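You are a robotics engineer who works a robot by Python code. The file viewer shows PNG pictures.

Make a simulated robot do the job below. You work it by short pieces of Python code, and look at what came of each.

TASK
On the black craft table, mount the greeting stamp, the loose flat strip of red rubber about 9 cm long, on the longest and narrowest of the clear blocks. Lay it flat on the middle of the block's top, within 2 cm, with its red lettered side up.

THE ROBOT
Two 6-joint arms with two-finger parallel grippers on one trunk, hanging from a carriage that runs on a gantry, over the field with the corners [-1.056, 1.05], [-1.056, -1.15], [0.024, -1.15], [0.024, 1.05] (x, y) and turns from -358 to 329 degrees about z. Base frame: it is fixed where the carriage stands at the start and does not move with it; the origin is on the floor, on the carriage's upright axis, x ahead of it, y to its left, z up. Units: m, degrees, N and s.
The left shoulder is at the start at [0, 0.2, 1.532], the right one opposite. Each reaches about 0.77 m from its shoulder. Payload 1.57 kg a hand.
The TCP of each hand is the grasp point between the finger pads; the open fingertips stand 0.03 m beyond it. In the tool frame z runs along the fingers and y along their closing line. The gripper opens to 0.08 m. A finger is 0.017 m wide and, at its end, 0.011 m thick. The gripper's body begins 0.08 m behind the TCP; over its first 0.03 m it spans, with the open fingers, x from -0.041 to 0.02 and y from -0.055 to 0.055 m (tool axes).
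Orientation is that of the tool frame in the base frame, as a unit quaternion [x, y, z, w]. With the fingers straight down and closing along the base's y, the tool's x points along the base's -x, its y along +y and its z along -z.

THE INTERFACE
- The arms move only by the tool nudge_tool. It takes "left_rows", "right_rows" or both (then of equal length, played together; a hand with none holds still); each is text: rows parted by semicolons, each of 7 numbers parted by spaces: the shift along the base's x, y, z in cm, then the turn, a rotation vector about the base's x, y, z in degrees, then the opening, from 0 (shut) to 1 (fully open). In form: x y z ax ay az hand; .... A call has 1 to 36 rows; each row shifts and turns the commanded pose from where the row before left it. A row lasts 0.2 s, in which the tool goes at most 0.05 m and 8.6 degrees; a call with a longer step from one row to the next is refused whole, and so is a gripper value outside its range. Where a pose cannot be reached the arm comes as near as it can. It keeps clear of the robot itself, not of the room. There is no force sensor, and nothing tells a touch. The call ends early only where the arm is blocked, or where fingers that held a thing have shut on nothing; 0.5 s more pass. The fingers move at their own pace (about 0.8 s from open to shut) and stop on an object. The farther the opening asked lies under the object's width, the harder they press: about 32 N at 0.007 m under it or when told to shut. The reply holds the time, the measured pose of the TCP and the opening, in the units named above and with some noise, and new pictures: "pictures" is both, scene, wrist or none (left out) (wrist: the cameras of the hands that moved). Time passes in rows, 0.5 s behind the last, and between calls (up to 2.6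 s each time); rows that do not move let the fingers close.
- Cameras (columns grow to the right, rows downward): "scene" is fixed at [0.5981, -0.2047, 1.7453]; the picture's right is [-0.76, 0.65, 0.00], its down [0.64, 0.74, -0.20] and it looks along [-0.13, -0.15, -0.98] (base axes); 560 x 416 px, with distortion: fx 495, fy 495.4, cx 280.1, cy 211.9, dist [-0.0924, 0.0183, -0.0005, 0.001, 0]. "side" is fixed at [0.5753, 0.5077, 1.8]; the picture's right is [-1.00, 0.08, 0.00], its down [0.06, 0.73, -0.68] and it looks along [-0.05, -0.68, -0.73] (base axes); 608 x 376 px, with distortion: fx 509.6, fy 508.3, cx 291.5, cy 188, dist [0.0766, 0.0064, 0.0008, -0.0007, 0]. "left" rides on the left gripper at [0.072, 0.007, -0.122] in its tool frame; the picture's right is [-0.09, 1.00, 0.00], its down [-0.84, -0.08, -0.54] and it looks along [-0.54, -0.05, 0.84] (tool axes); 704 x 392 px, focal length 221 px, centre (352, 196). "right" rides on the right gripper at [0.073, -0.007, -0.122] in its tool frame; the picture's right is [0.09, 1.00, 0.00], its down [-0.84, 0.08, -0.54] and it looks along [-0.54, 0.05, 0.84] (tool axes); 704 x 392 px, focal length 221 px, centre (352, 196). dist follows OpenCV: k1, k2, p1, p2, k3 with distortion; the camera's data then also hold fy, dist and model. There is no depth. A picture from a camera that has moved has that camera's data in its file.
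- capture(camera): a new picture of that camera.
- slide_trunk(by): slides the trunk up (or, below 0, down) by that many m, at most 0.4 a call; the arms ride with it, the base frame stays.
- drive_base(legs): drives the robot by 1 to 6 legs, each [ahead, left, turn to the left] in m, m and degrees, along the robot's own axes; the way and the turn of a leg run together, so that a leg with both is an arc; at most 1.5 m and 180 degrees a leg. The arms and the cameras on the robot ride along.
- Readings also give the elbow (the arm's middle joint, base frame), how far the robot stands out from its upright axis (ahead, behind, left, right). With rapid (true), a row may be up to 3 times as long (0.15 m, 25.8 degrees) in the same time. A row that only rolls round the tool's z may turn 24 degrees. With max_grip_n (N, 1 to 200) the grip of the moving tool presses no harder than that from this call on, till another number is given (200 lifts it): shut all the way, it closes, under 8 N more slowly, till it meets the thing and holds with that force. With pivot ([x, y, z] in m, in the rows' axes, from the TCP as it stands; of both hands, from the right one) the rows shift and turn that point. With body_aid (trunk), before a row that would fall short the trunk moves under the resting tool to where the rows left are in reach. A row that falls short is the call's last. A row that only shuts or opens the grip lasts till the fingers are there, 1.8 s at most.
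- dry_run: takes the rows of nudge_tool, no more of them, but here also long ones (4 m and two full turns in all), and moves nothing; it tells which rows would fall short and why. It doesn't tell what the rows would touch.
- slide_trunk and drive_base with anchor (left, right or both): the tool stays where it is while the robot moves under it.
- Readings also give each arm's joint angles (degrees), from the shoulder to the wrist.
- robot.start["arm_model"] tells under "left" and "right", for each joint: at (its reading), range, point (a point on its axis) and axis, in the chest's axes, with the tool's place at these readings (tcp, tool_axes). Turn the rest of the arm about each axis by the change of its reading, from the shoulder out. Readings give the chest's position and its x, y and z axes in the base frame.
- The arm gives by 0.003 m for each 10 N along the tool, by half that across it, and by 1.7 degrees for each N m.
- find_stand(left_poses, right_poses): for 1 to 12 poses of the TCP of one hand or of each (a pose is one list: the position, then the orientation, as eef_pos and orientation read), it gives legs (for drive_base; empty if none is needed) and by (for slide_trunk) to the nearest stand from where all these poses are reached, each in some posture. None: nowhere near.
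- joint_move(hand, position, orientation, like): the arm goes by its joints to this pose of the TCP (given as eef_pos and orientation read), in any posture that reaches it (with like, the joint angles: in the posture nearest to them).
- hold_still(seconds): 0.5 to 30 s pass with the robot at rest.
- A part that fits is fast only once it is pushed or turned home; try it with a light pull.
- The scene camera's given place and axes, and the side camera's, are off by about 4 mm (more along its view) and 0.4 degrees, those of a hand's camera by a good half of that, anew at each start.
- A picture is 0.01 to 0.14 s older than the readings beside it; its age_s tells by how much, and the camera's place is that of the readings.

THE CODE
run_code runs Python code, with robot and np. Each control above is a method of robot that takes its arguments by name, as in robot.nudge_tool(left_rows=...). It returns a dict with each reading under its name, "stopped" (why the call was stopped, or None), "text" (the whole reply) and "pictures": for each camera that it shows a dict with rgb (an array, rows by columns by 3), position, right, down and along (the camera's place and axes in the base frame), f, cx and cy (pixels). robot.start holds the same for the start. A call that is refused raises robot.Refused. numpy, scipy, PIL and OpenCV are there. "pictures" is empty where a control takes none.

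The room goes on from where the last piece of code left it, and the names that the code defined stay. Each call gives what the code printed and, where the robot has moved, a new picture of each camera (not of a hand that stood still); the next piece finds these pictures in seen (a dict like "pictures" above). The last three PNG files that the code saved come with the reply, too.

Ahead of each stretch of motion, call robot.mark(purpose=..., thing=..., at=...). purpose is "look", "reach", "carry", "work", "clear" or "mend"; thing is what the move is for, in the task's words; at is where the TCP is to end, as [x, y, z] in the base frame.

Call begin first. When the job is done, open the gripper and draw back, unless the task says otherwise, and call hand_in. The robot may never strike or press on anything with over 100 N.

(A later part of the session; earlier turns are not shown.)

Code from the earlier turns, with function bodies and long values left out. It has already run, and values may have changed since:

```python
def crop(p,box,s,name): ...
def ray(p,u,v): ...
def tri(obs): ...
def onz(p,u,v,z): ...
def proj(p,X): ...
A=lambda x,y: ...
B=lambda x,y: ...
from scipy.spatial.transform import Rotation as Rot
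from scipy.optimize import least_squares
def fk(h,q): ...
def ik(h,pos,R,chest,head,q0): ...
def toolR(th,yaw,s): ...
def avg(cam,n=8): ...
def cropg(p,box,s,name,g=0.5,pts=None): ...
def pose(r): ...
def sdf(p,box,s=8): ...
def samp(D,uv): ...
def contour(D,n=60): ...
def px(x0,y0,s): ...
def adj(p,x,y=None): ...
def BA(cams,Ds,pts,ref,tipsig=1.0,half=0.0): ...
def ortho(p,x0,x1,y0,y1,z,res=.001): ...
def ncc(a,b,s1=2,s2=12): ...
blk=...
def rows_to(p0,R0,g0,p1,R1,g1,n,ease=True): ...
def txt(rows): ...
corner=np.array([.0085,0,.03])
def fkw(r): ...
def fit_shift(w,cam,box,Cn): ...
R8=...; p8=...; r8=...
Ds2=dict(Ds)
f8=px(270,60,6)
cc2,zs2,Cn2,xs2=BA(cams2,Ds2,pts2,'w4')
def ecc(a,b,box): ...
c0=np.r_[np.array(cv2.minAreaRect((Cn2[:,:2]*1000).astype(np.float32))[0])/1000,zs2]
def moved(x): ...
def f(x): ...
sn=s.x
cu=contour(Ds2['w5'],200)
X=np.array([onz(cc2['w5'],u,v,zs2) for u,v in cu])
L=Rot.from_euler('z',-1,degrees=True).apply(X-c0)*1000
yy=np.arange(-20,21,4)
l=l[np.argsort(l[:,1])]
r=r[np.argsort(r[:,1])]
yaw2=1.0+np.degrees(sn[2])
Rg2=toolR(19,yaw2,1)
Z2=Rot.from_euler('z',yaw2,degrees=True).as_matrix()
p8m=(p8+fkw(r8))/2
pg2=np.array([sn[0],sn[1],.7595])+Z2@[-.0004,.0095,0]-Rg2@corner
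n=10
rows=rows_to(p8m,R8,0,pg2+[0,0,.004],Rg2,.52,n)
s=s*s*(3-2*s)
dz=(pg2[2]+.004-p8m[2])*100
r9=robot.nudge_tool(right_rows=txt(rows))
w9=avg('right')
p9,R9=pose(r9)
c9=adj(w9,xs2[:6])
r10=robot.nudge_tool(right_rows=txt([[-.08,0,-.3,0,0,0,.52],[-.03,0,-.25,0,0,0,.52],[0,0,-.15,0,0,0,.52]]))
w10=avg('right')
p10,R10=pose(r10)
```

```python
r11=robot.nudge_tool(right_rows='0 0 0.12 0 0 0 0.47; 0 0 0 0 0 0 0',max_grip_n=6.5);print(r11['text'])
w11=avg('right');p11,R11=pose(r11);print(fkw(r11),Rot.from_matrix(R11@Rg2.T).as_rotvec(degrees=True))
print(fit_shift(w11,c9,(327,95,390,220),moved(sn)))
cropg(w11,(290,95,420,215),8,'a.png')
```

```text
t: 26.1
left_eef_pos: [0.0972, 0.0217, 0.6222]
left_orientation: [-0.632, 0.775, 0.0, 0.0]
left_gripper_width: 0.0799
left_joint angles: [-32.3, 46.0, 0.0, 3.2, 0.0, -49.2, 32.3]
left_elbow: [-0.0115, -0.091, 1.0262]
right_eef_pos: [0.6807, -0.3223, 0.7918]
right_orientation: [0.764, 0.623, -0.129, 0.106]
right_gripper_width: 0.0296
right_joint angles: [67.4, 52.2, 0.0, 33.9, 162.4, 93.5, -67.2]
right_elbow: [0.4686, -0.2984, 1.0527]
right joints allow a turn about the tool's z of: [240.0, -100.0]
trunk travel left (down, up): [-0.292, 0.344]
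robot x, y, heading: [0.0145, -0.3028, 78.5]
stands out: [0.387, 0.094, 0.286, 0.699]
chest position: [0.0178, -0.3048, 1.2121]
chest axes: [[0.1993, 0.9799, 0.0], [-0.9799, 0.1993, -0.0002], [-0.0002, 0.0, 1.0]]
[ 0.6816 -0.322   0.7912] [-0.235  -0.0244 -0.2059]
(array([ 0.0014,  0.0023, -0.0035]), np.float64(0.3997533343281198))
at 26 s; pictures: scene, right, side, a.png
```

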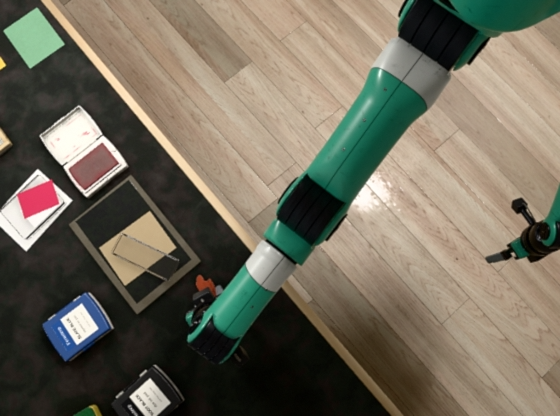

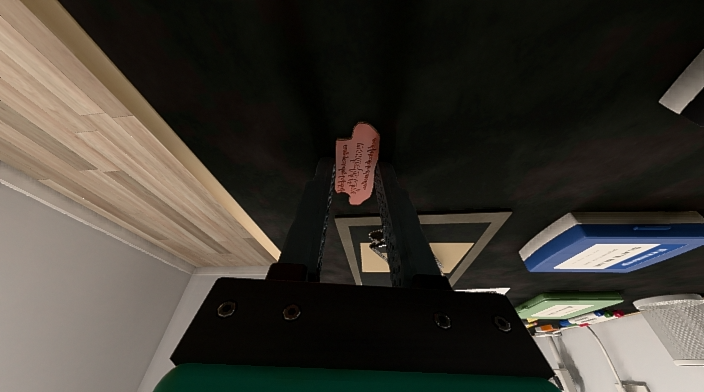

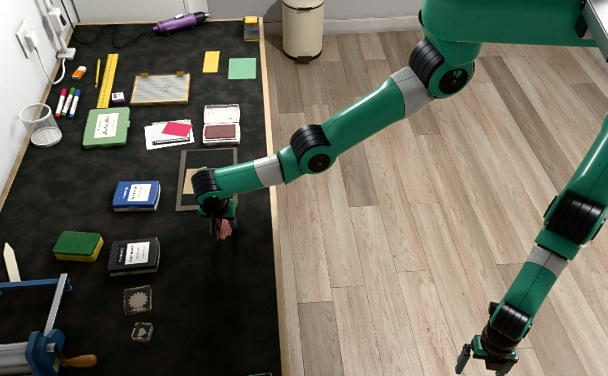

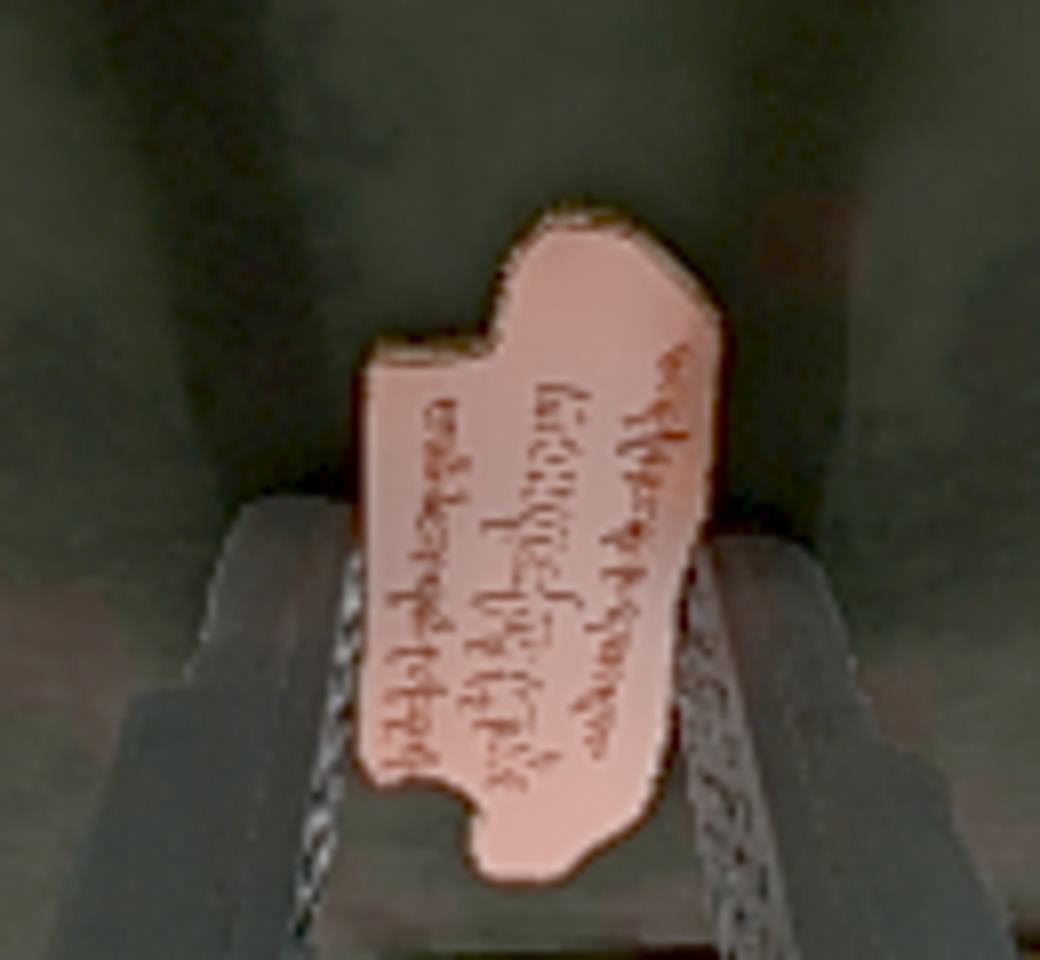

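```python
robot.mark(purpose='carry',thing='greeting stamp',at=[0.725,-0.459,0.815])
r12=robot.nudge_tool(right_rows=txt([[0,0,.3,0,0,0,0],[0,0,.5,0,0,0,0],[0,0,.7,0,0,.5,0],[.05,-.1,.8,0,0,1,0],[.05,-.2,.7,0,0,1.5,0],[.1,-.2,.5,0,0,1.5,0],[.05,-.1,.2,0,0,.5,0]]));print(r12['text'])
w12=avg('right');p12,R12=pose(r12);print(fkw(r12),Rot.from_matrix(R12@Rg2.T).as_rotvec(degrees=True))
cropg(w12,(290,95,420,215),8,'a.png')
for box in[(341,142,376,158),(340,158,374,176),(339,176,370,191),(345,194,372,209)]:print(box,ecc(w11,w12,box))
# block top, refined with the close view
blk['b2']['w8']=f8(299,418);blk['b3']['w8']=f8(655,418)
Bc=np.array([tri([(cc2[k],*uv) for k,uv in o.items()])[0] for o in blk.values()]);d=(Bc[1]+Bc[2]-Bc[0]-Bc[3])/2
byaw=np.degrees(np.arctan2(-d[0],d[1]));print(Bc,Bc.mean(0),byaw)
```

```text
t: 28.1
left_eef_pos: [0.0968, 0.0218, 0.6222]
left_orientation: [-0.632, 0.775, 0.0, 0.0]
left_gripper_width: 0.0799
left_joint angles: [-32.3, 46.1, 0.0, 3.2, 0.0, -49.2, 32.3]
left_elbow: [-0.0115, -0.091, 1.0262]
right_eef_pos: [0.6819, -0.3292, 0.8264]
right_orientation: [0.735, 0.657, -0.124, 0.111]
right_gripper_width: 0.0294
right_joint angles: [67.9, 49.0, 0.0, 48.9, 161.2, 103.1, -76.4]
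right_elbow: [0.4591, -0.2979, 1.0386]
right joints allow a turn about the tool's z of: [240.0, -90.0]
trunk travel left (down, up): [-0.292, 0.344]
robot x, y, heading: [0.0145, -0.3028, 78.5]
stands out: [0.387, 0.094, 0.287, 0.698]
chest position: [0.0175, -0.3048, 1.2121]
chest axes: [[0.1993, 0.9799, 0.0], [-0.9799, 0.1993, 0.0], [0.0, 0.0, 1.0]]
[ 0.684  -0.3283  0.8255] [-0.1642  0.0121  4.9795]
(341, 142, 376, 158) [-0.0215 -0.0066]
(340, 158, 374, 176) [ 0.0173 -0.0123]
(339, 176, 370, 191) [0.0164 0.0006]
(345, 194, 372, 209) [-0.0224  0.0705]
[[ 0.7359 -0.538   0.783 ]
 [ 0.6819 -0.4208  0.7851]
 [ 0.7245 -0.402   0.7842]
 [ 0.7771 -0.5182  0.7827]] [ 0.7298 -0.4697  0.7837] 24.569708410989104
at 28 s; pictures: scene, right, side, a.png
```

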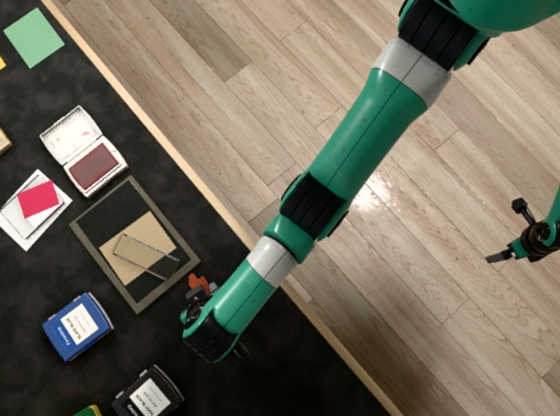

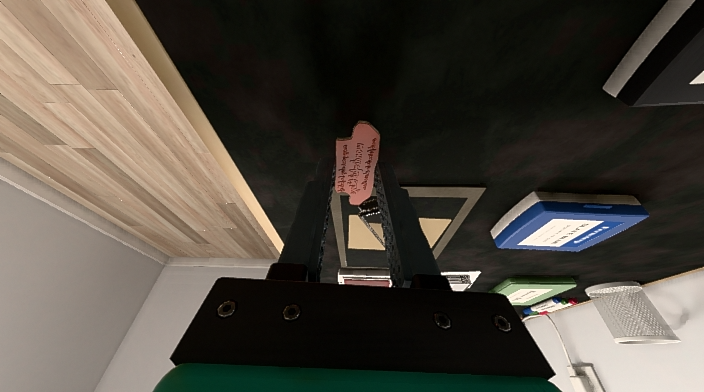

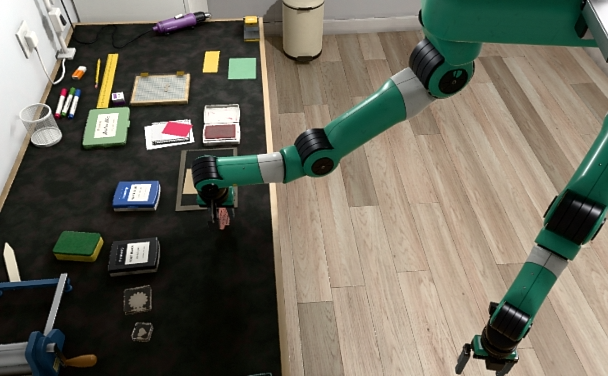

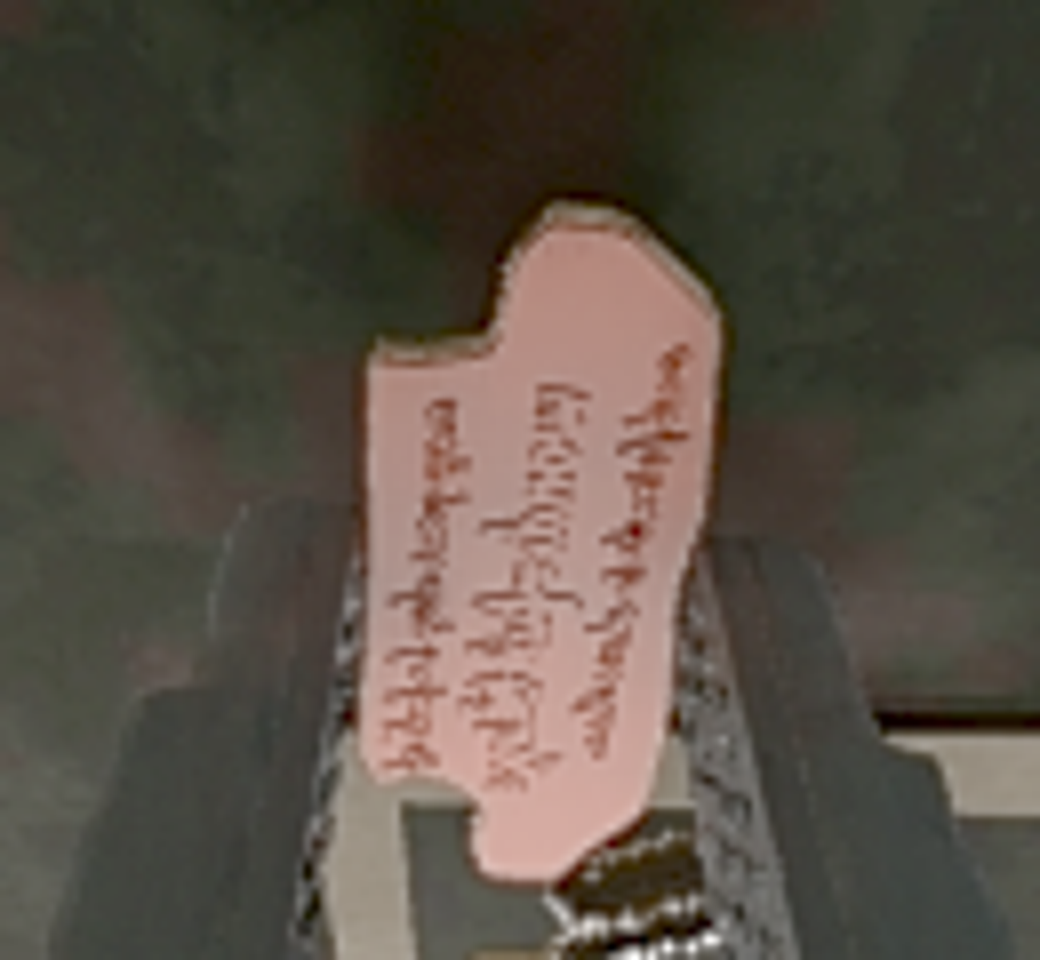

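```python
# strip in the hand, from the grasp picture
c11=adj(w11,xs2[:6]);D11=sdf(w11,(327,110,390,212))
s=least_squares(lambda x:samp(D11,proj(c11,moved(x))),sn,diff_step=1e-4);s11=s.x;print(s11,np.degrees(s11[2]),s.fun.std())
Rz=Rot.from_euler('z',byaw-(1.0+np.degrees(s11[2])),degrees=True).as_matrix()
Rp=Rz@R11;pp=Bc.mean(0)+Rz@(p11-[s11[0],s11[1],.7603]);print(pp)
p12m=(p12+fkw(r12))/2
n=20;rows=rows_to(p12m,R12,0,pp+[0,0,.008],Rp,0,n)
s=np.linspace(0,1,n+1);h=.3*np.sin(np.pi*s)
for i in range(n):rows[i][2]+=h[i+1]-h[i]
dr=robot.dry_run(right_rows=txt(rows+[[0,0,-1.3,0,0,0,0]]))['text'];print(dr)
if dr.startswith('every row') and np.linalg.norm(pp-[.725,-.458,.815])<.006:
    robot.mark(purpose='carry',thing='greeting stamp',at=[float(v) for v in pp])
    r13=robot.nudge_tool(right_rows=txt(rows));print(r13['text'])
    w13=avg('right');p13,R13=pose(r13);print(fkw(r13),Rot.from_matrix(R13@Rp.T).as_rotvec(degrees=True))
    c13=adj(w13,xs2[:6]);cropg(w13,(270,60,440,230),6,'a.png',g=.7,pts=proj(c13,Bc))
```

```text
[ 0.6771 -0.3348 -0.2069] -11.855219189945323 0.33210024989719
[ 0.7255 -0.4575  0.8152]
every row is in reach
t: 32.4
left_eef_pos: [0.0969, 0.0218, 0.6222]
left_orientation: [-0.632, 0.775, 0.0, 0.0]
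left_gripper_width: 0.0799
left_joint angles: [-32.3, 46.0, 0.0, 3.2, 0.0, -49.2, 32.3]
left_elbow: [-0.0115, -0.091, 1.0262]
right_eef_pos: [0.7251, -0.4567, 0.8225]
right_orientation: [0.54, 0.825, -0.091, 0.137]
right_gripper_width: 0.0294
right_joint angles: [83.8, 48.7, 0.0, 48.8, 163.3, 88.3, -119.7]
right_elbow: [0.4615, -0.3659, 1.0393]
right joints allow a turn about the tool's z of: [290.0, -50.0]
trunk travel left (down, up): [-0.292, 0.344]
robot x, y, heading: [0.0145, -0.3028, 78.5]
stands out: [0.387, 0.094, 0.287, 0.756]
chest position: [0.0176, -0.3047, 1.2121]
chest axes: [[0.1993, 0.9799, 0.0], [-0.9799, 0.1993, 0.0], [0.0, 0.0, 1.0]]
[ 0.7267 -0.4571  0.8223] [ 0.1832  0.2948 -0.2618]
at 32 s; pictures: scene, right, side, a.png
```

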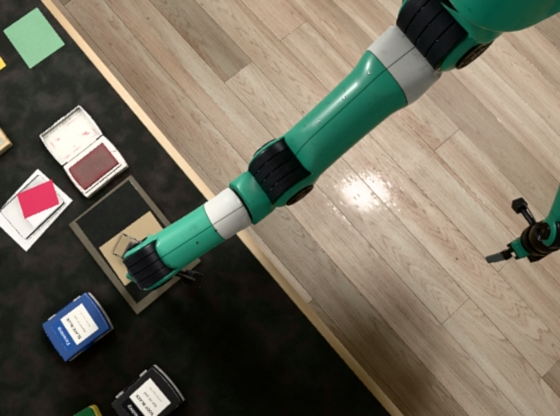

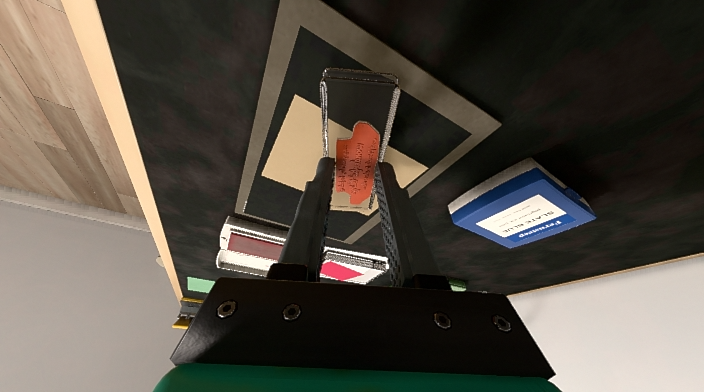

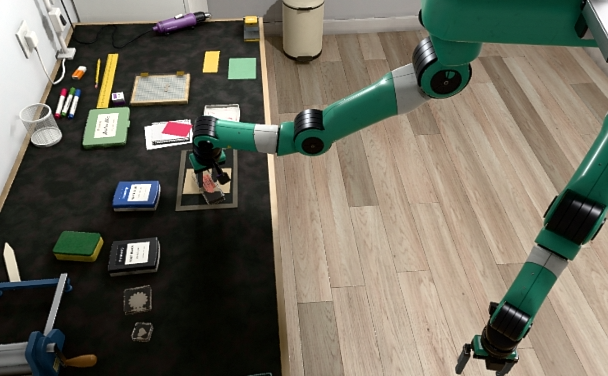

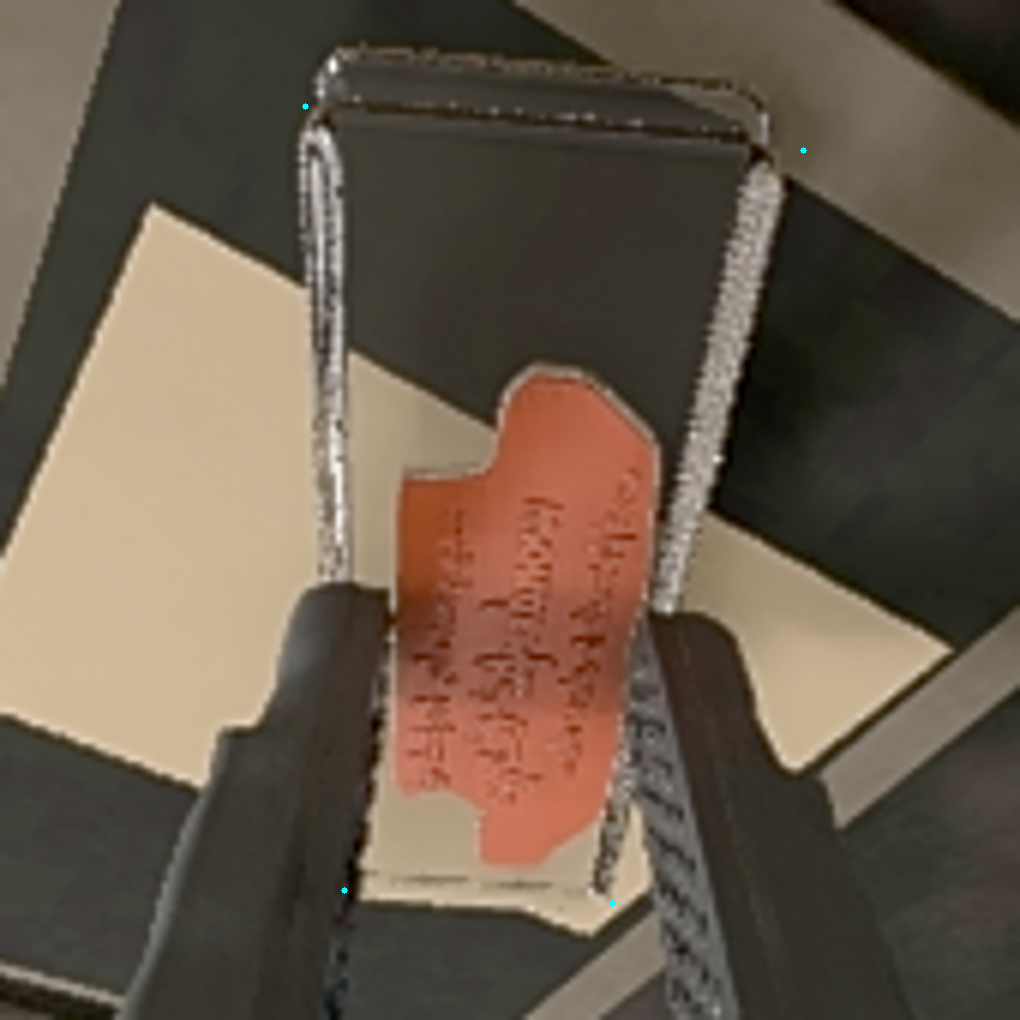

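```python
Zb=Rot.from_euler('z',byaw,degrees=True).as_matrix()
for z in(.780,.7835):
    q=np.array([onz(c13,*f8(*uv),z) for uv in[(298,100),(790,138),(318,575),(682,605),(608,893),(365,878)]]);print(z,((q-Bc.mean(0))@Zb*1000).round(1)[:,:2].tolist())
sh=p13+R13@R11.T@(np.array([s11[0],s11[1],.7603])-p11);print('strip',(sh-Bc.mean(0))@Zb*1000)
dv=Zb@[-.0015,0,0]+[0,0,-.0105]
r14=robot.nudge_tool(right_rows=txt([list(np.r_[dv[:2]*a,dv[2]*b]*100)+[0,0,0,0] for a,b in[(.5,.25),(.5,.3),(0,.22),(0,.15),(0,.08)]]));print(r14['text'])
w14=avg('right');p14,R14=pose(r14);print(fkw(r14),Rot.from_matrix(R14@Rp.T).as_rotvec(degrees=True))
c14=adj(w14,xs2[:6]);cropg(w14,(270,60,440,230),6,'a.png',g=.7,pts=proj(c14,Bc))
```

```text
0.78 [[-24.6, 62.7], [22.7, 63.0], [-25.0, 3.0], [23.1, 2.3], [22.3, -64.7], [-19.6, -64.9]]
0.7835 [[-24.1, 64.3], [21.9, 64.6], [-24.5, 6.2], [22.3, 5.5], [21.5, -59.7], [-19.2, -59.9]]
strip [-0.1948  1.0522  7.2016]
t: 33.6
left_eef_pos: [0.0971, 0.0217, 0.6223]
left_orientation: [-0.632, 0.775, 0.0, 0.0]
left_gripper_width: 0.0799
left_joint angles: [-32.3, 46.0, 0.0, 3.2, 0.0, -49.3, 32.3]
left_elbow: [-0.0115, -0.091, 1.0262]
right_eef_pos: [0.7245, -0.4575, 0.8135]
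right_orientation: [0.537, 0.827, -0.092, 0.138]
right_gripper_width: 0.0295
right_joint angles: [83.8, 48.0, 0.0, 48.3, 163.3, 87.0, -119.8]
right_elbow: [0.4576, -0.369, 1.0366]
right joints allow a turn about the tool's z of: [290.0, -50.0]
trunk travel left (down, up): [-0.292, 0.344]
robot x, y, heading: [0.0145, -0.3028, 78.5]
stands out: [0.387, 0.094, 0.286, 0.755]
chest position: [0.0177, -0.3048, 1.2122]
chest axes: [[0.1993, 0.9799, 0.0], [-0.9799, 0.1993, -0.0002], [-0.0002, 0.0, 1.0]]
[ 0.7252 -0.457   0.8146] [-0.0007  0.325   0.1399]
at 34 s; pictures: scene, right, side, a.png
```

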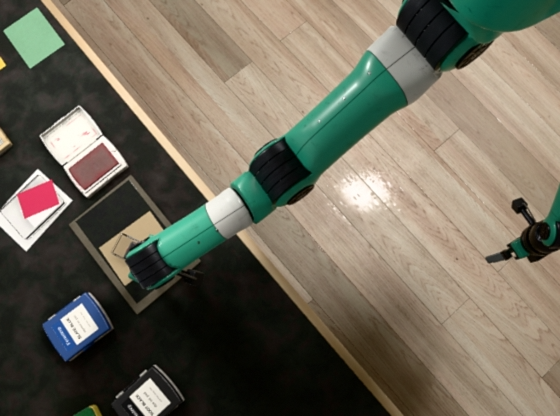

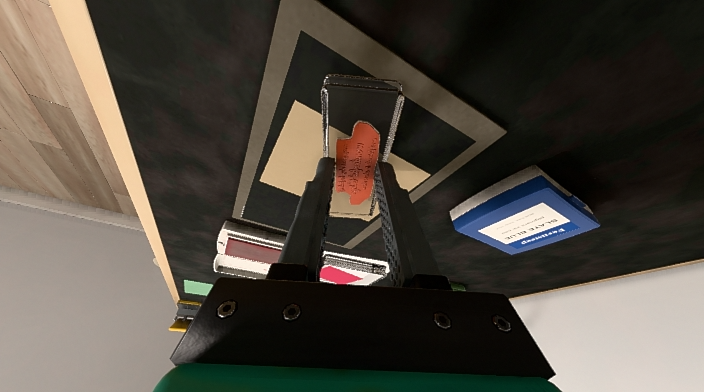

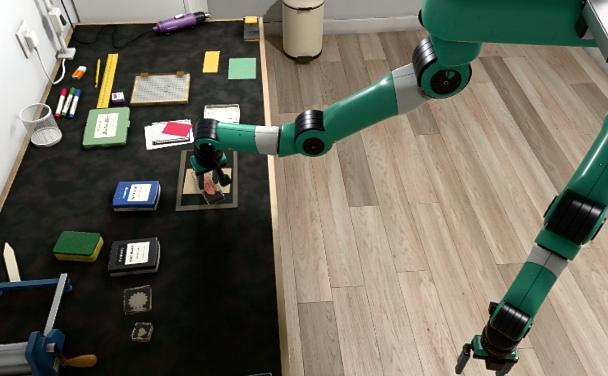

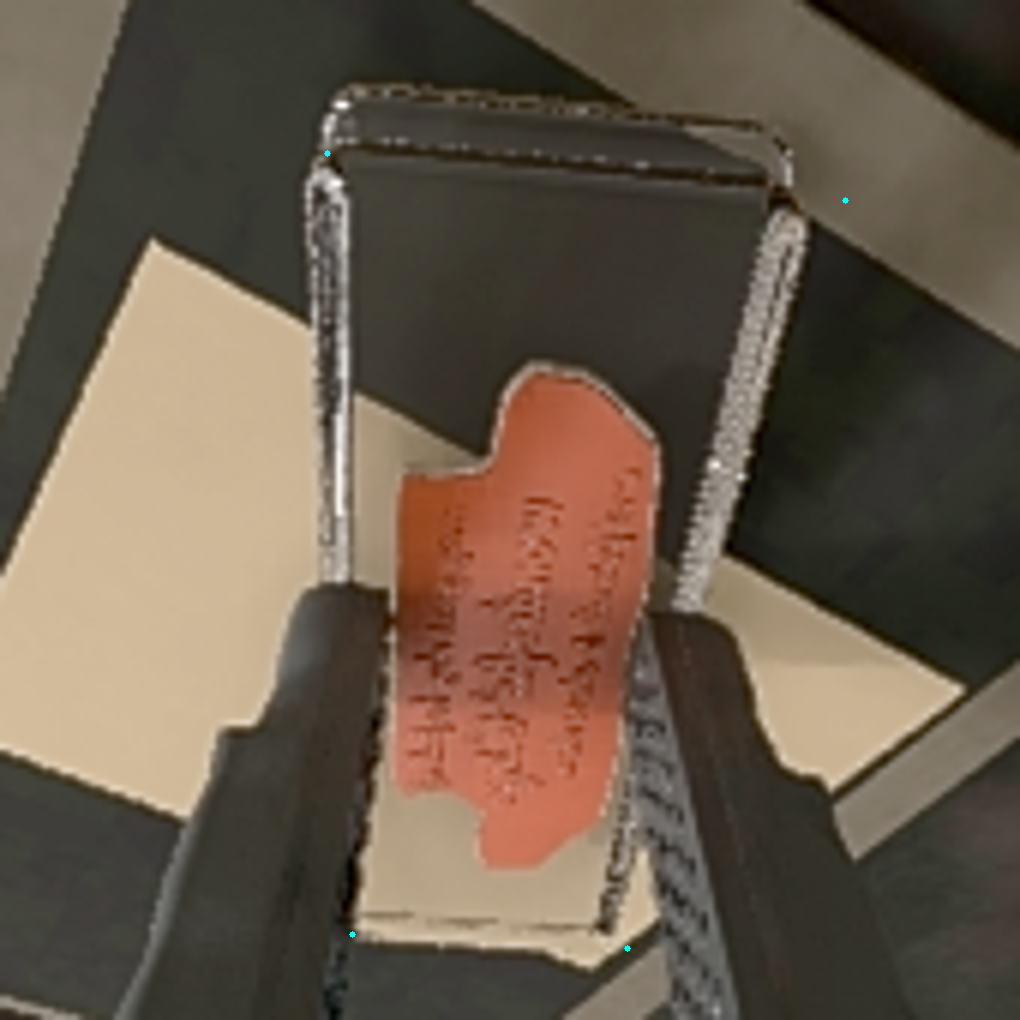

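```python
rows=[[0,0,.1,0,0,0,.42],[0,0,.08,0,0,0,.5],[0,0,0,0,0,0,.52]]
Rr=Rot.from_euler('y',-8,degrees=True).as_matrix()@R14
rows+=rows_to(p14,R14,.52,p14+[0,.03,.13],Rr,1.,9)
dr=robot.dry_run(right_rows=txt(rows))['text'];print(dr)
if dr.startswith('every row'):
    robot.mark(purpose='clear',thing='greeting stamp',at=[float(v) for v in p14+[0,.03,.13]])
    r15=robot.nudge_tool(right_rows=txt(rows));print(r15['text'])
    w15=avg('right');sd15=avg('side');sc15=avg('scene')
    cropg(w15,(280,0,440,160),6,'a.png',g=.7);cropg(sd15,(165,140,250,220),11,'b.png',g=.8)
```

```text
every row is in reach
t: 36.6
left_eef_pos: [0.0968, 0.0219, 0.6222]
left_orientation: [-0.632, 0.775, 0.0, 0.0]
left_gripper_width: 0.0799
left_joint angles: [-32.3, 46.0, 0.0, 3.2, 0.0, -49.2, 32.3]
left_elbow: [-0.0115, -0.091, 1.0262]
right_eef_pos: [0.722, -0.4254, 0.9448]
right_orientation: [0.543, 0.815, -0.052, 0.196]
right_gripper_width: 0.0783
right_joint angles: [80.4, 47.7, 0.0, 80.6, 162.0, 110.9, -123.5]
right_elbow: [0.4575, -0.356, 1.0316]
right joints allow a turn about the tool's z of: [290.0, -40.0]
trunk travel left (down, up): [-0.292, 0.344]
robot x, y, heading: [0.0145, -0.3028, 78.5]
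stands out: [0.387, 0.094, 0.287, 0.77]
chest position: [0.0175, -0.3047, 1.2121]
chest axes: [[0.1993, 0.9799, 0.0], [-0.9799, 0.1993, 0.0], [0.0, 0.0, 1.0]]
at 37 s; pictures: scene, right, side, a.png, b.png
```

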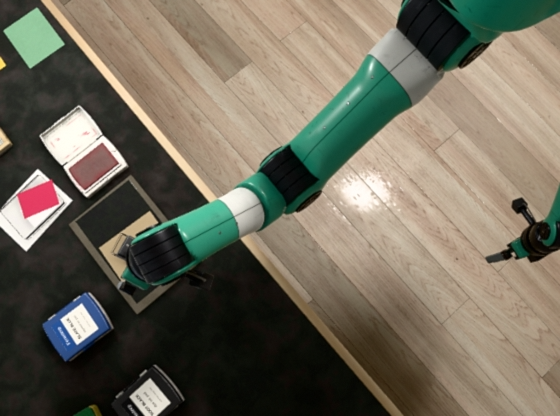

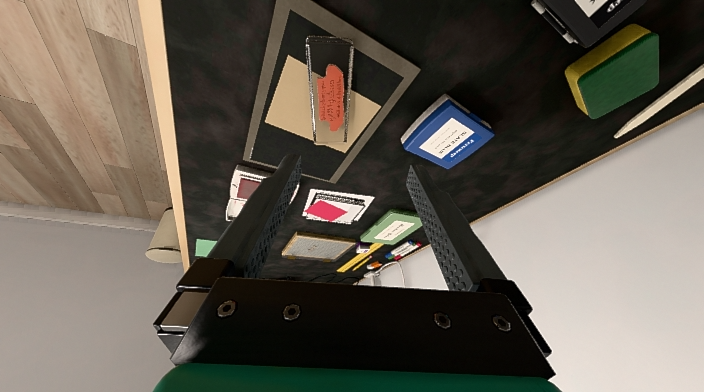

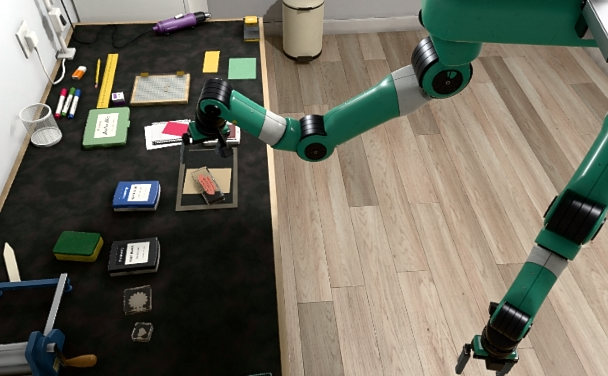

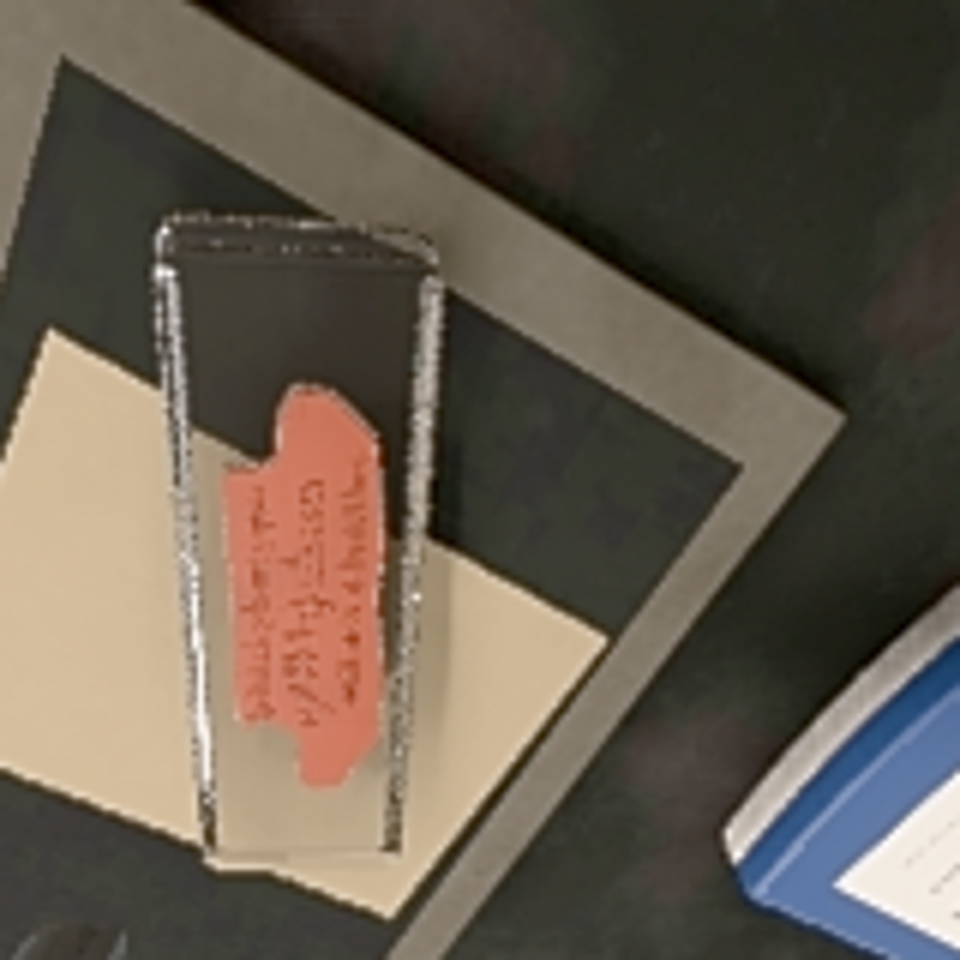

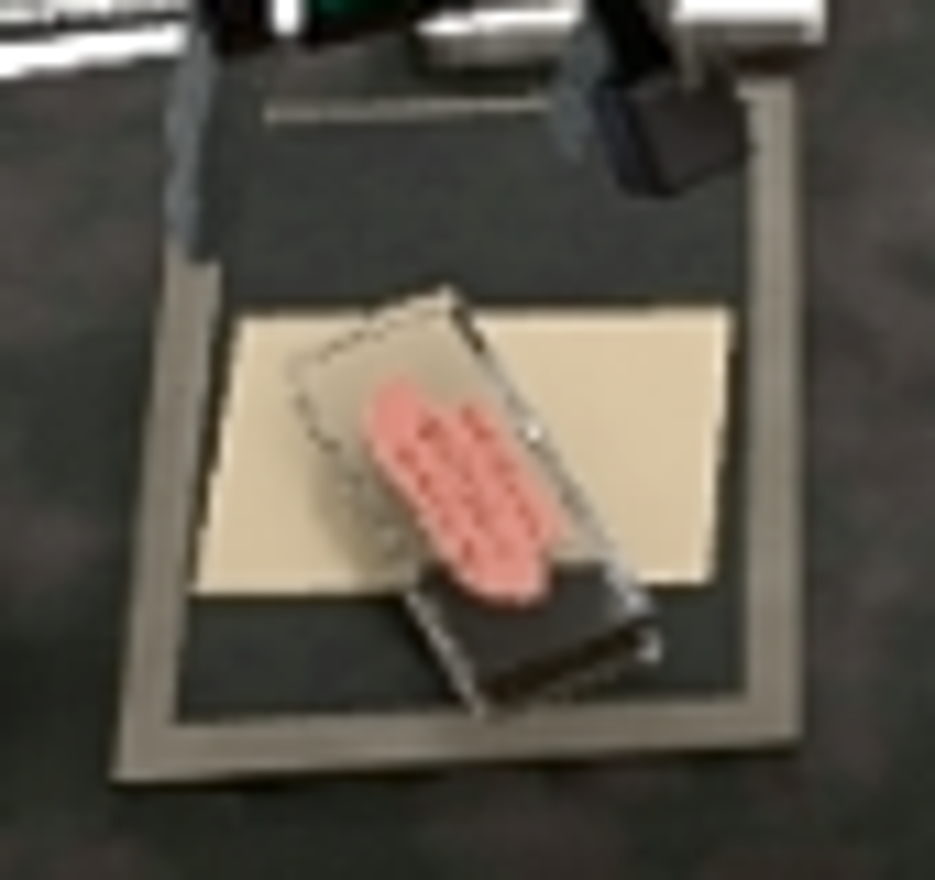

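```python
c15=adj(w15,xs2[:6]);g=px(280,0,6)
b=np.array([onz(c15,*g(*uv),.783) for uv in[(152,240),(446,262),(400,852),(205,858)]])
e=np.array([onz(c15,*g(*uv),.785) for uv in[(305,390),(322,788)]])
print('block',b.mean(0),'was',Bc.mean(0),'strip',e.mean(0),'len',np.linalg.norm(e[0]-e[1]),'offset mm',((e.mean(0)-b.mean(0))@Zb*1000)[:2])
```

```text
block [ 0.7283 -0.4695  0.783 ] was [ 0.7298 -0.4697  0.7837] strip [ 0.7302 -0.468   0.785 ] len 0.08466546763886734 offset mm [2.3672 0.5894]
at 37 s; pictures: none, as the robot has not moved
```

Request:
hand_in()

```text
Handed in.
```

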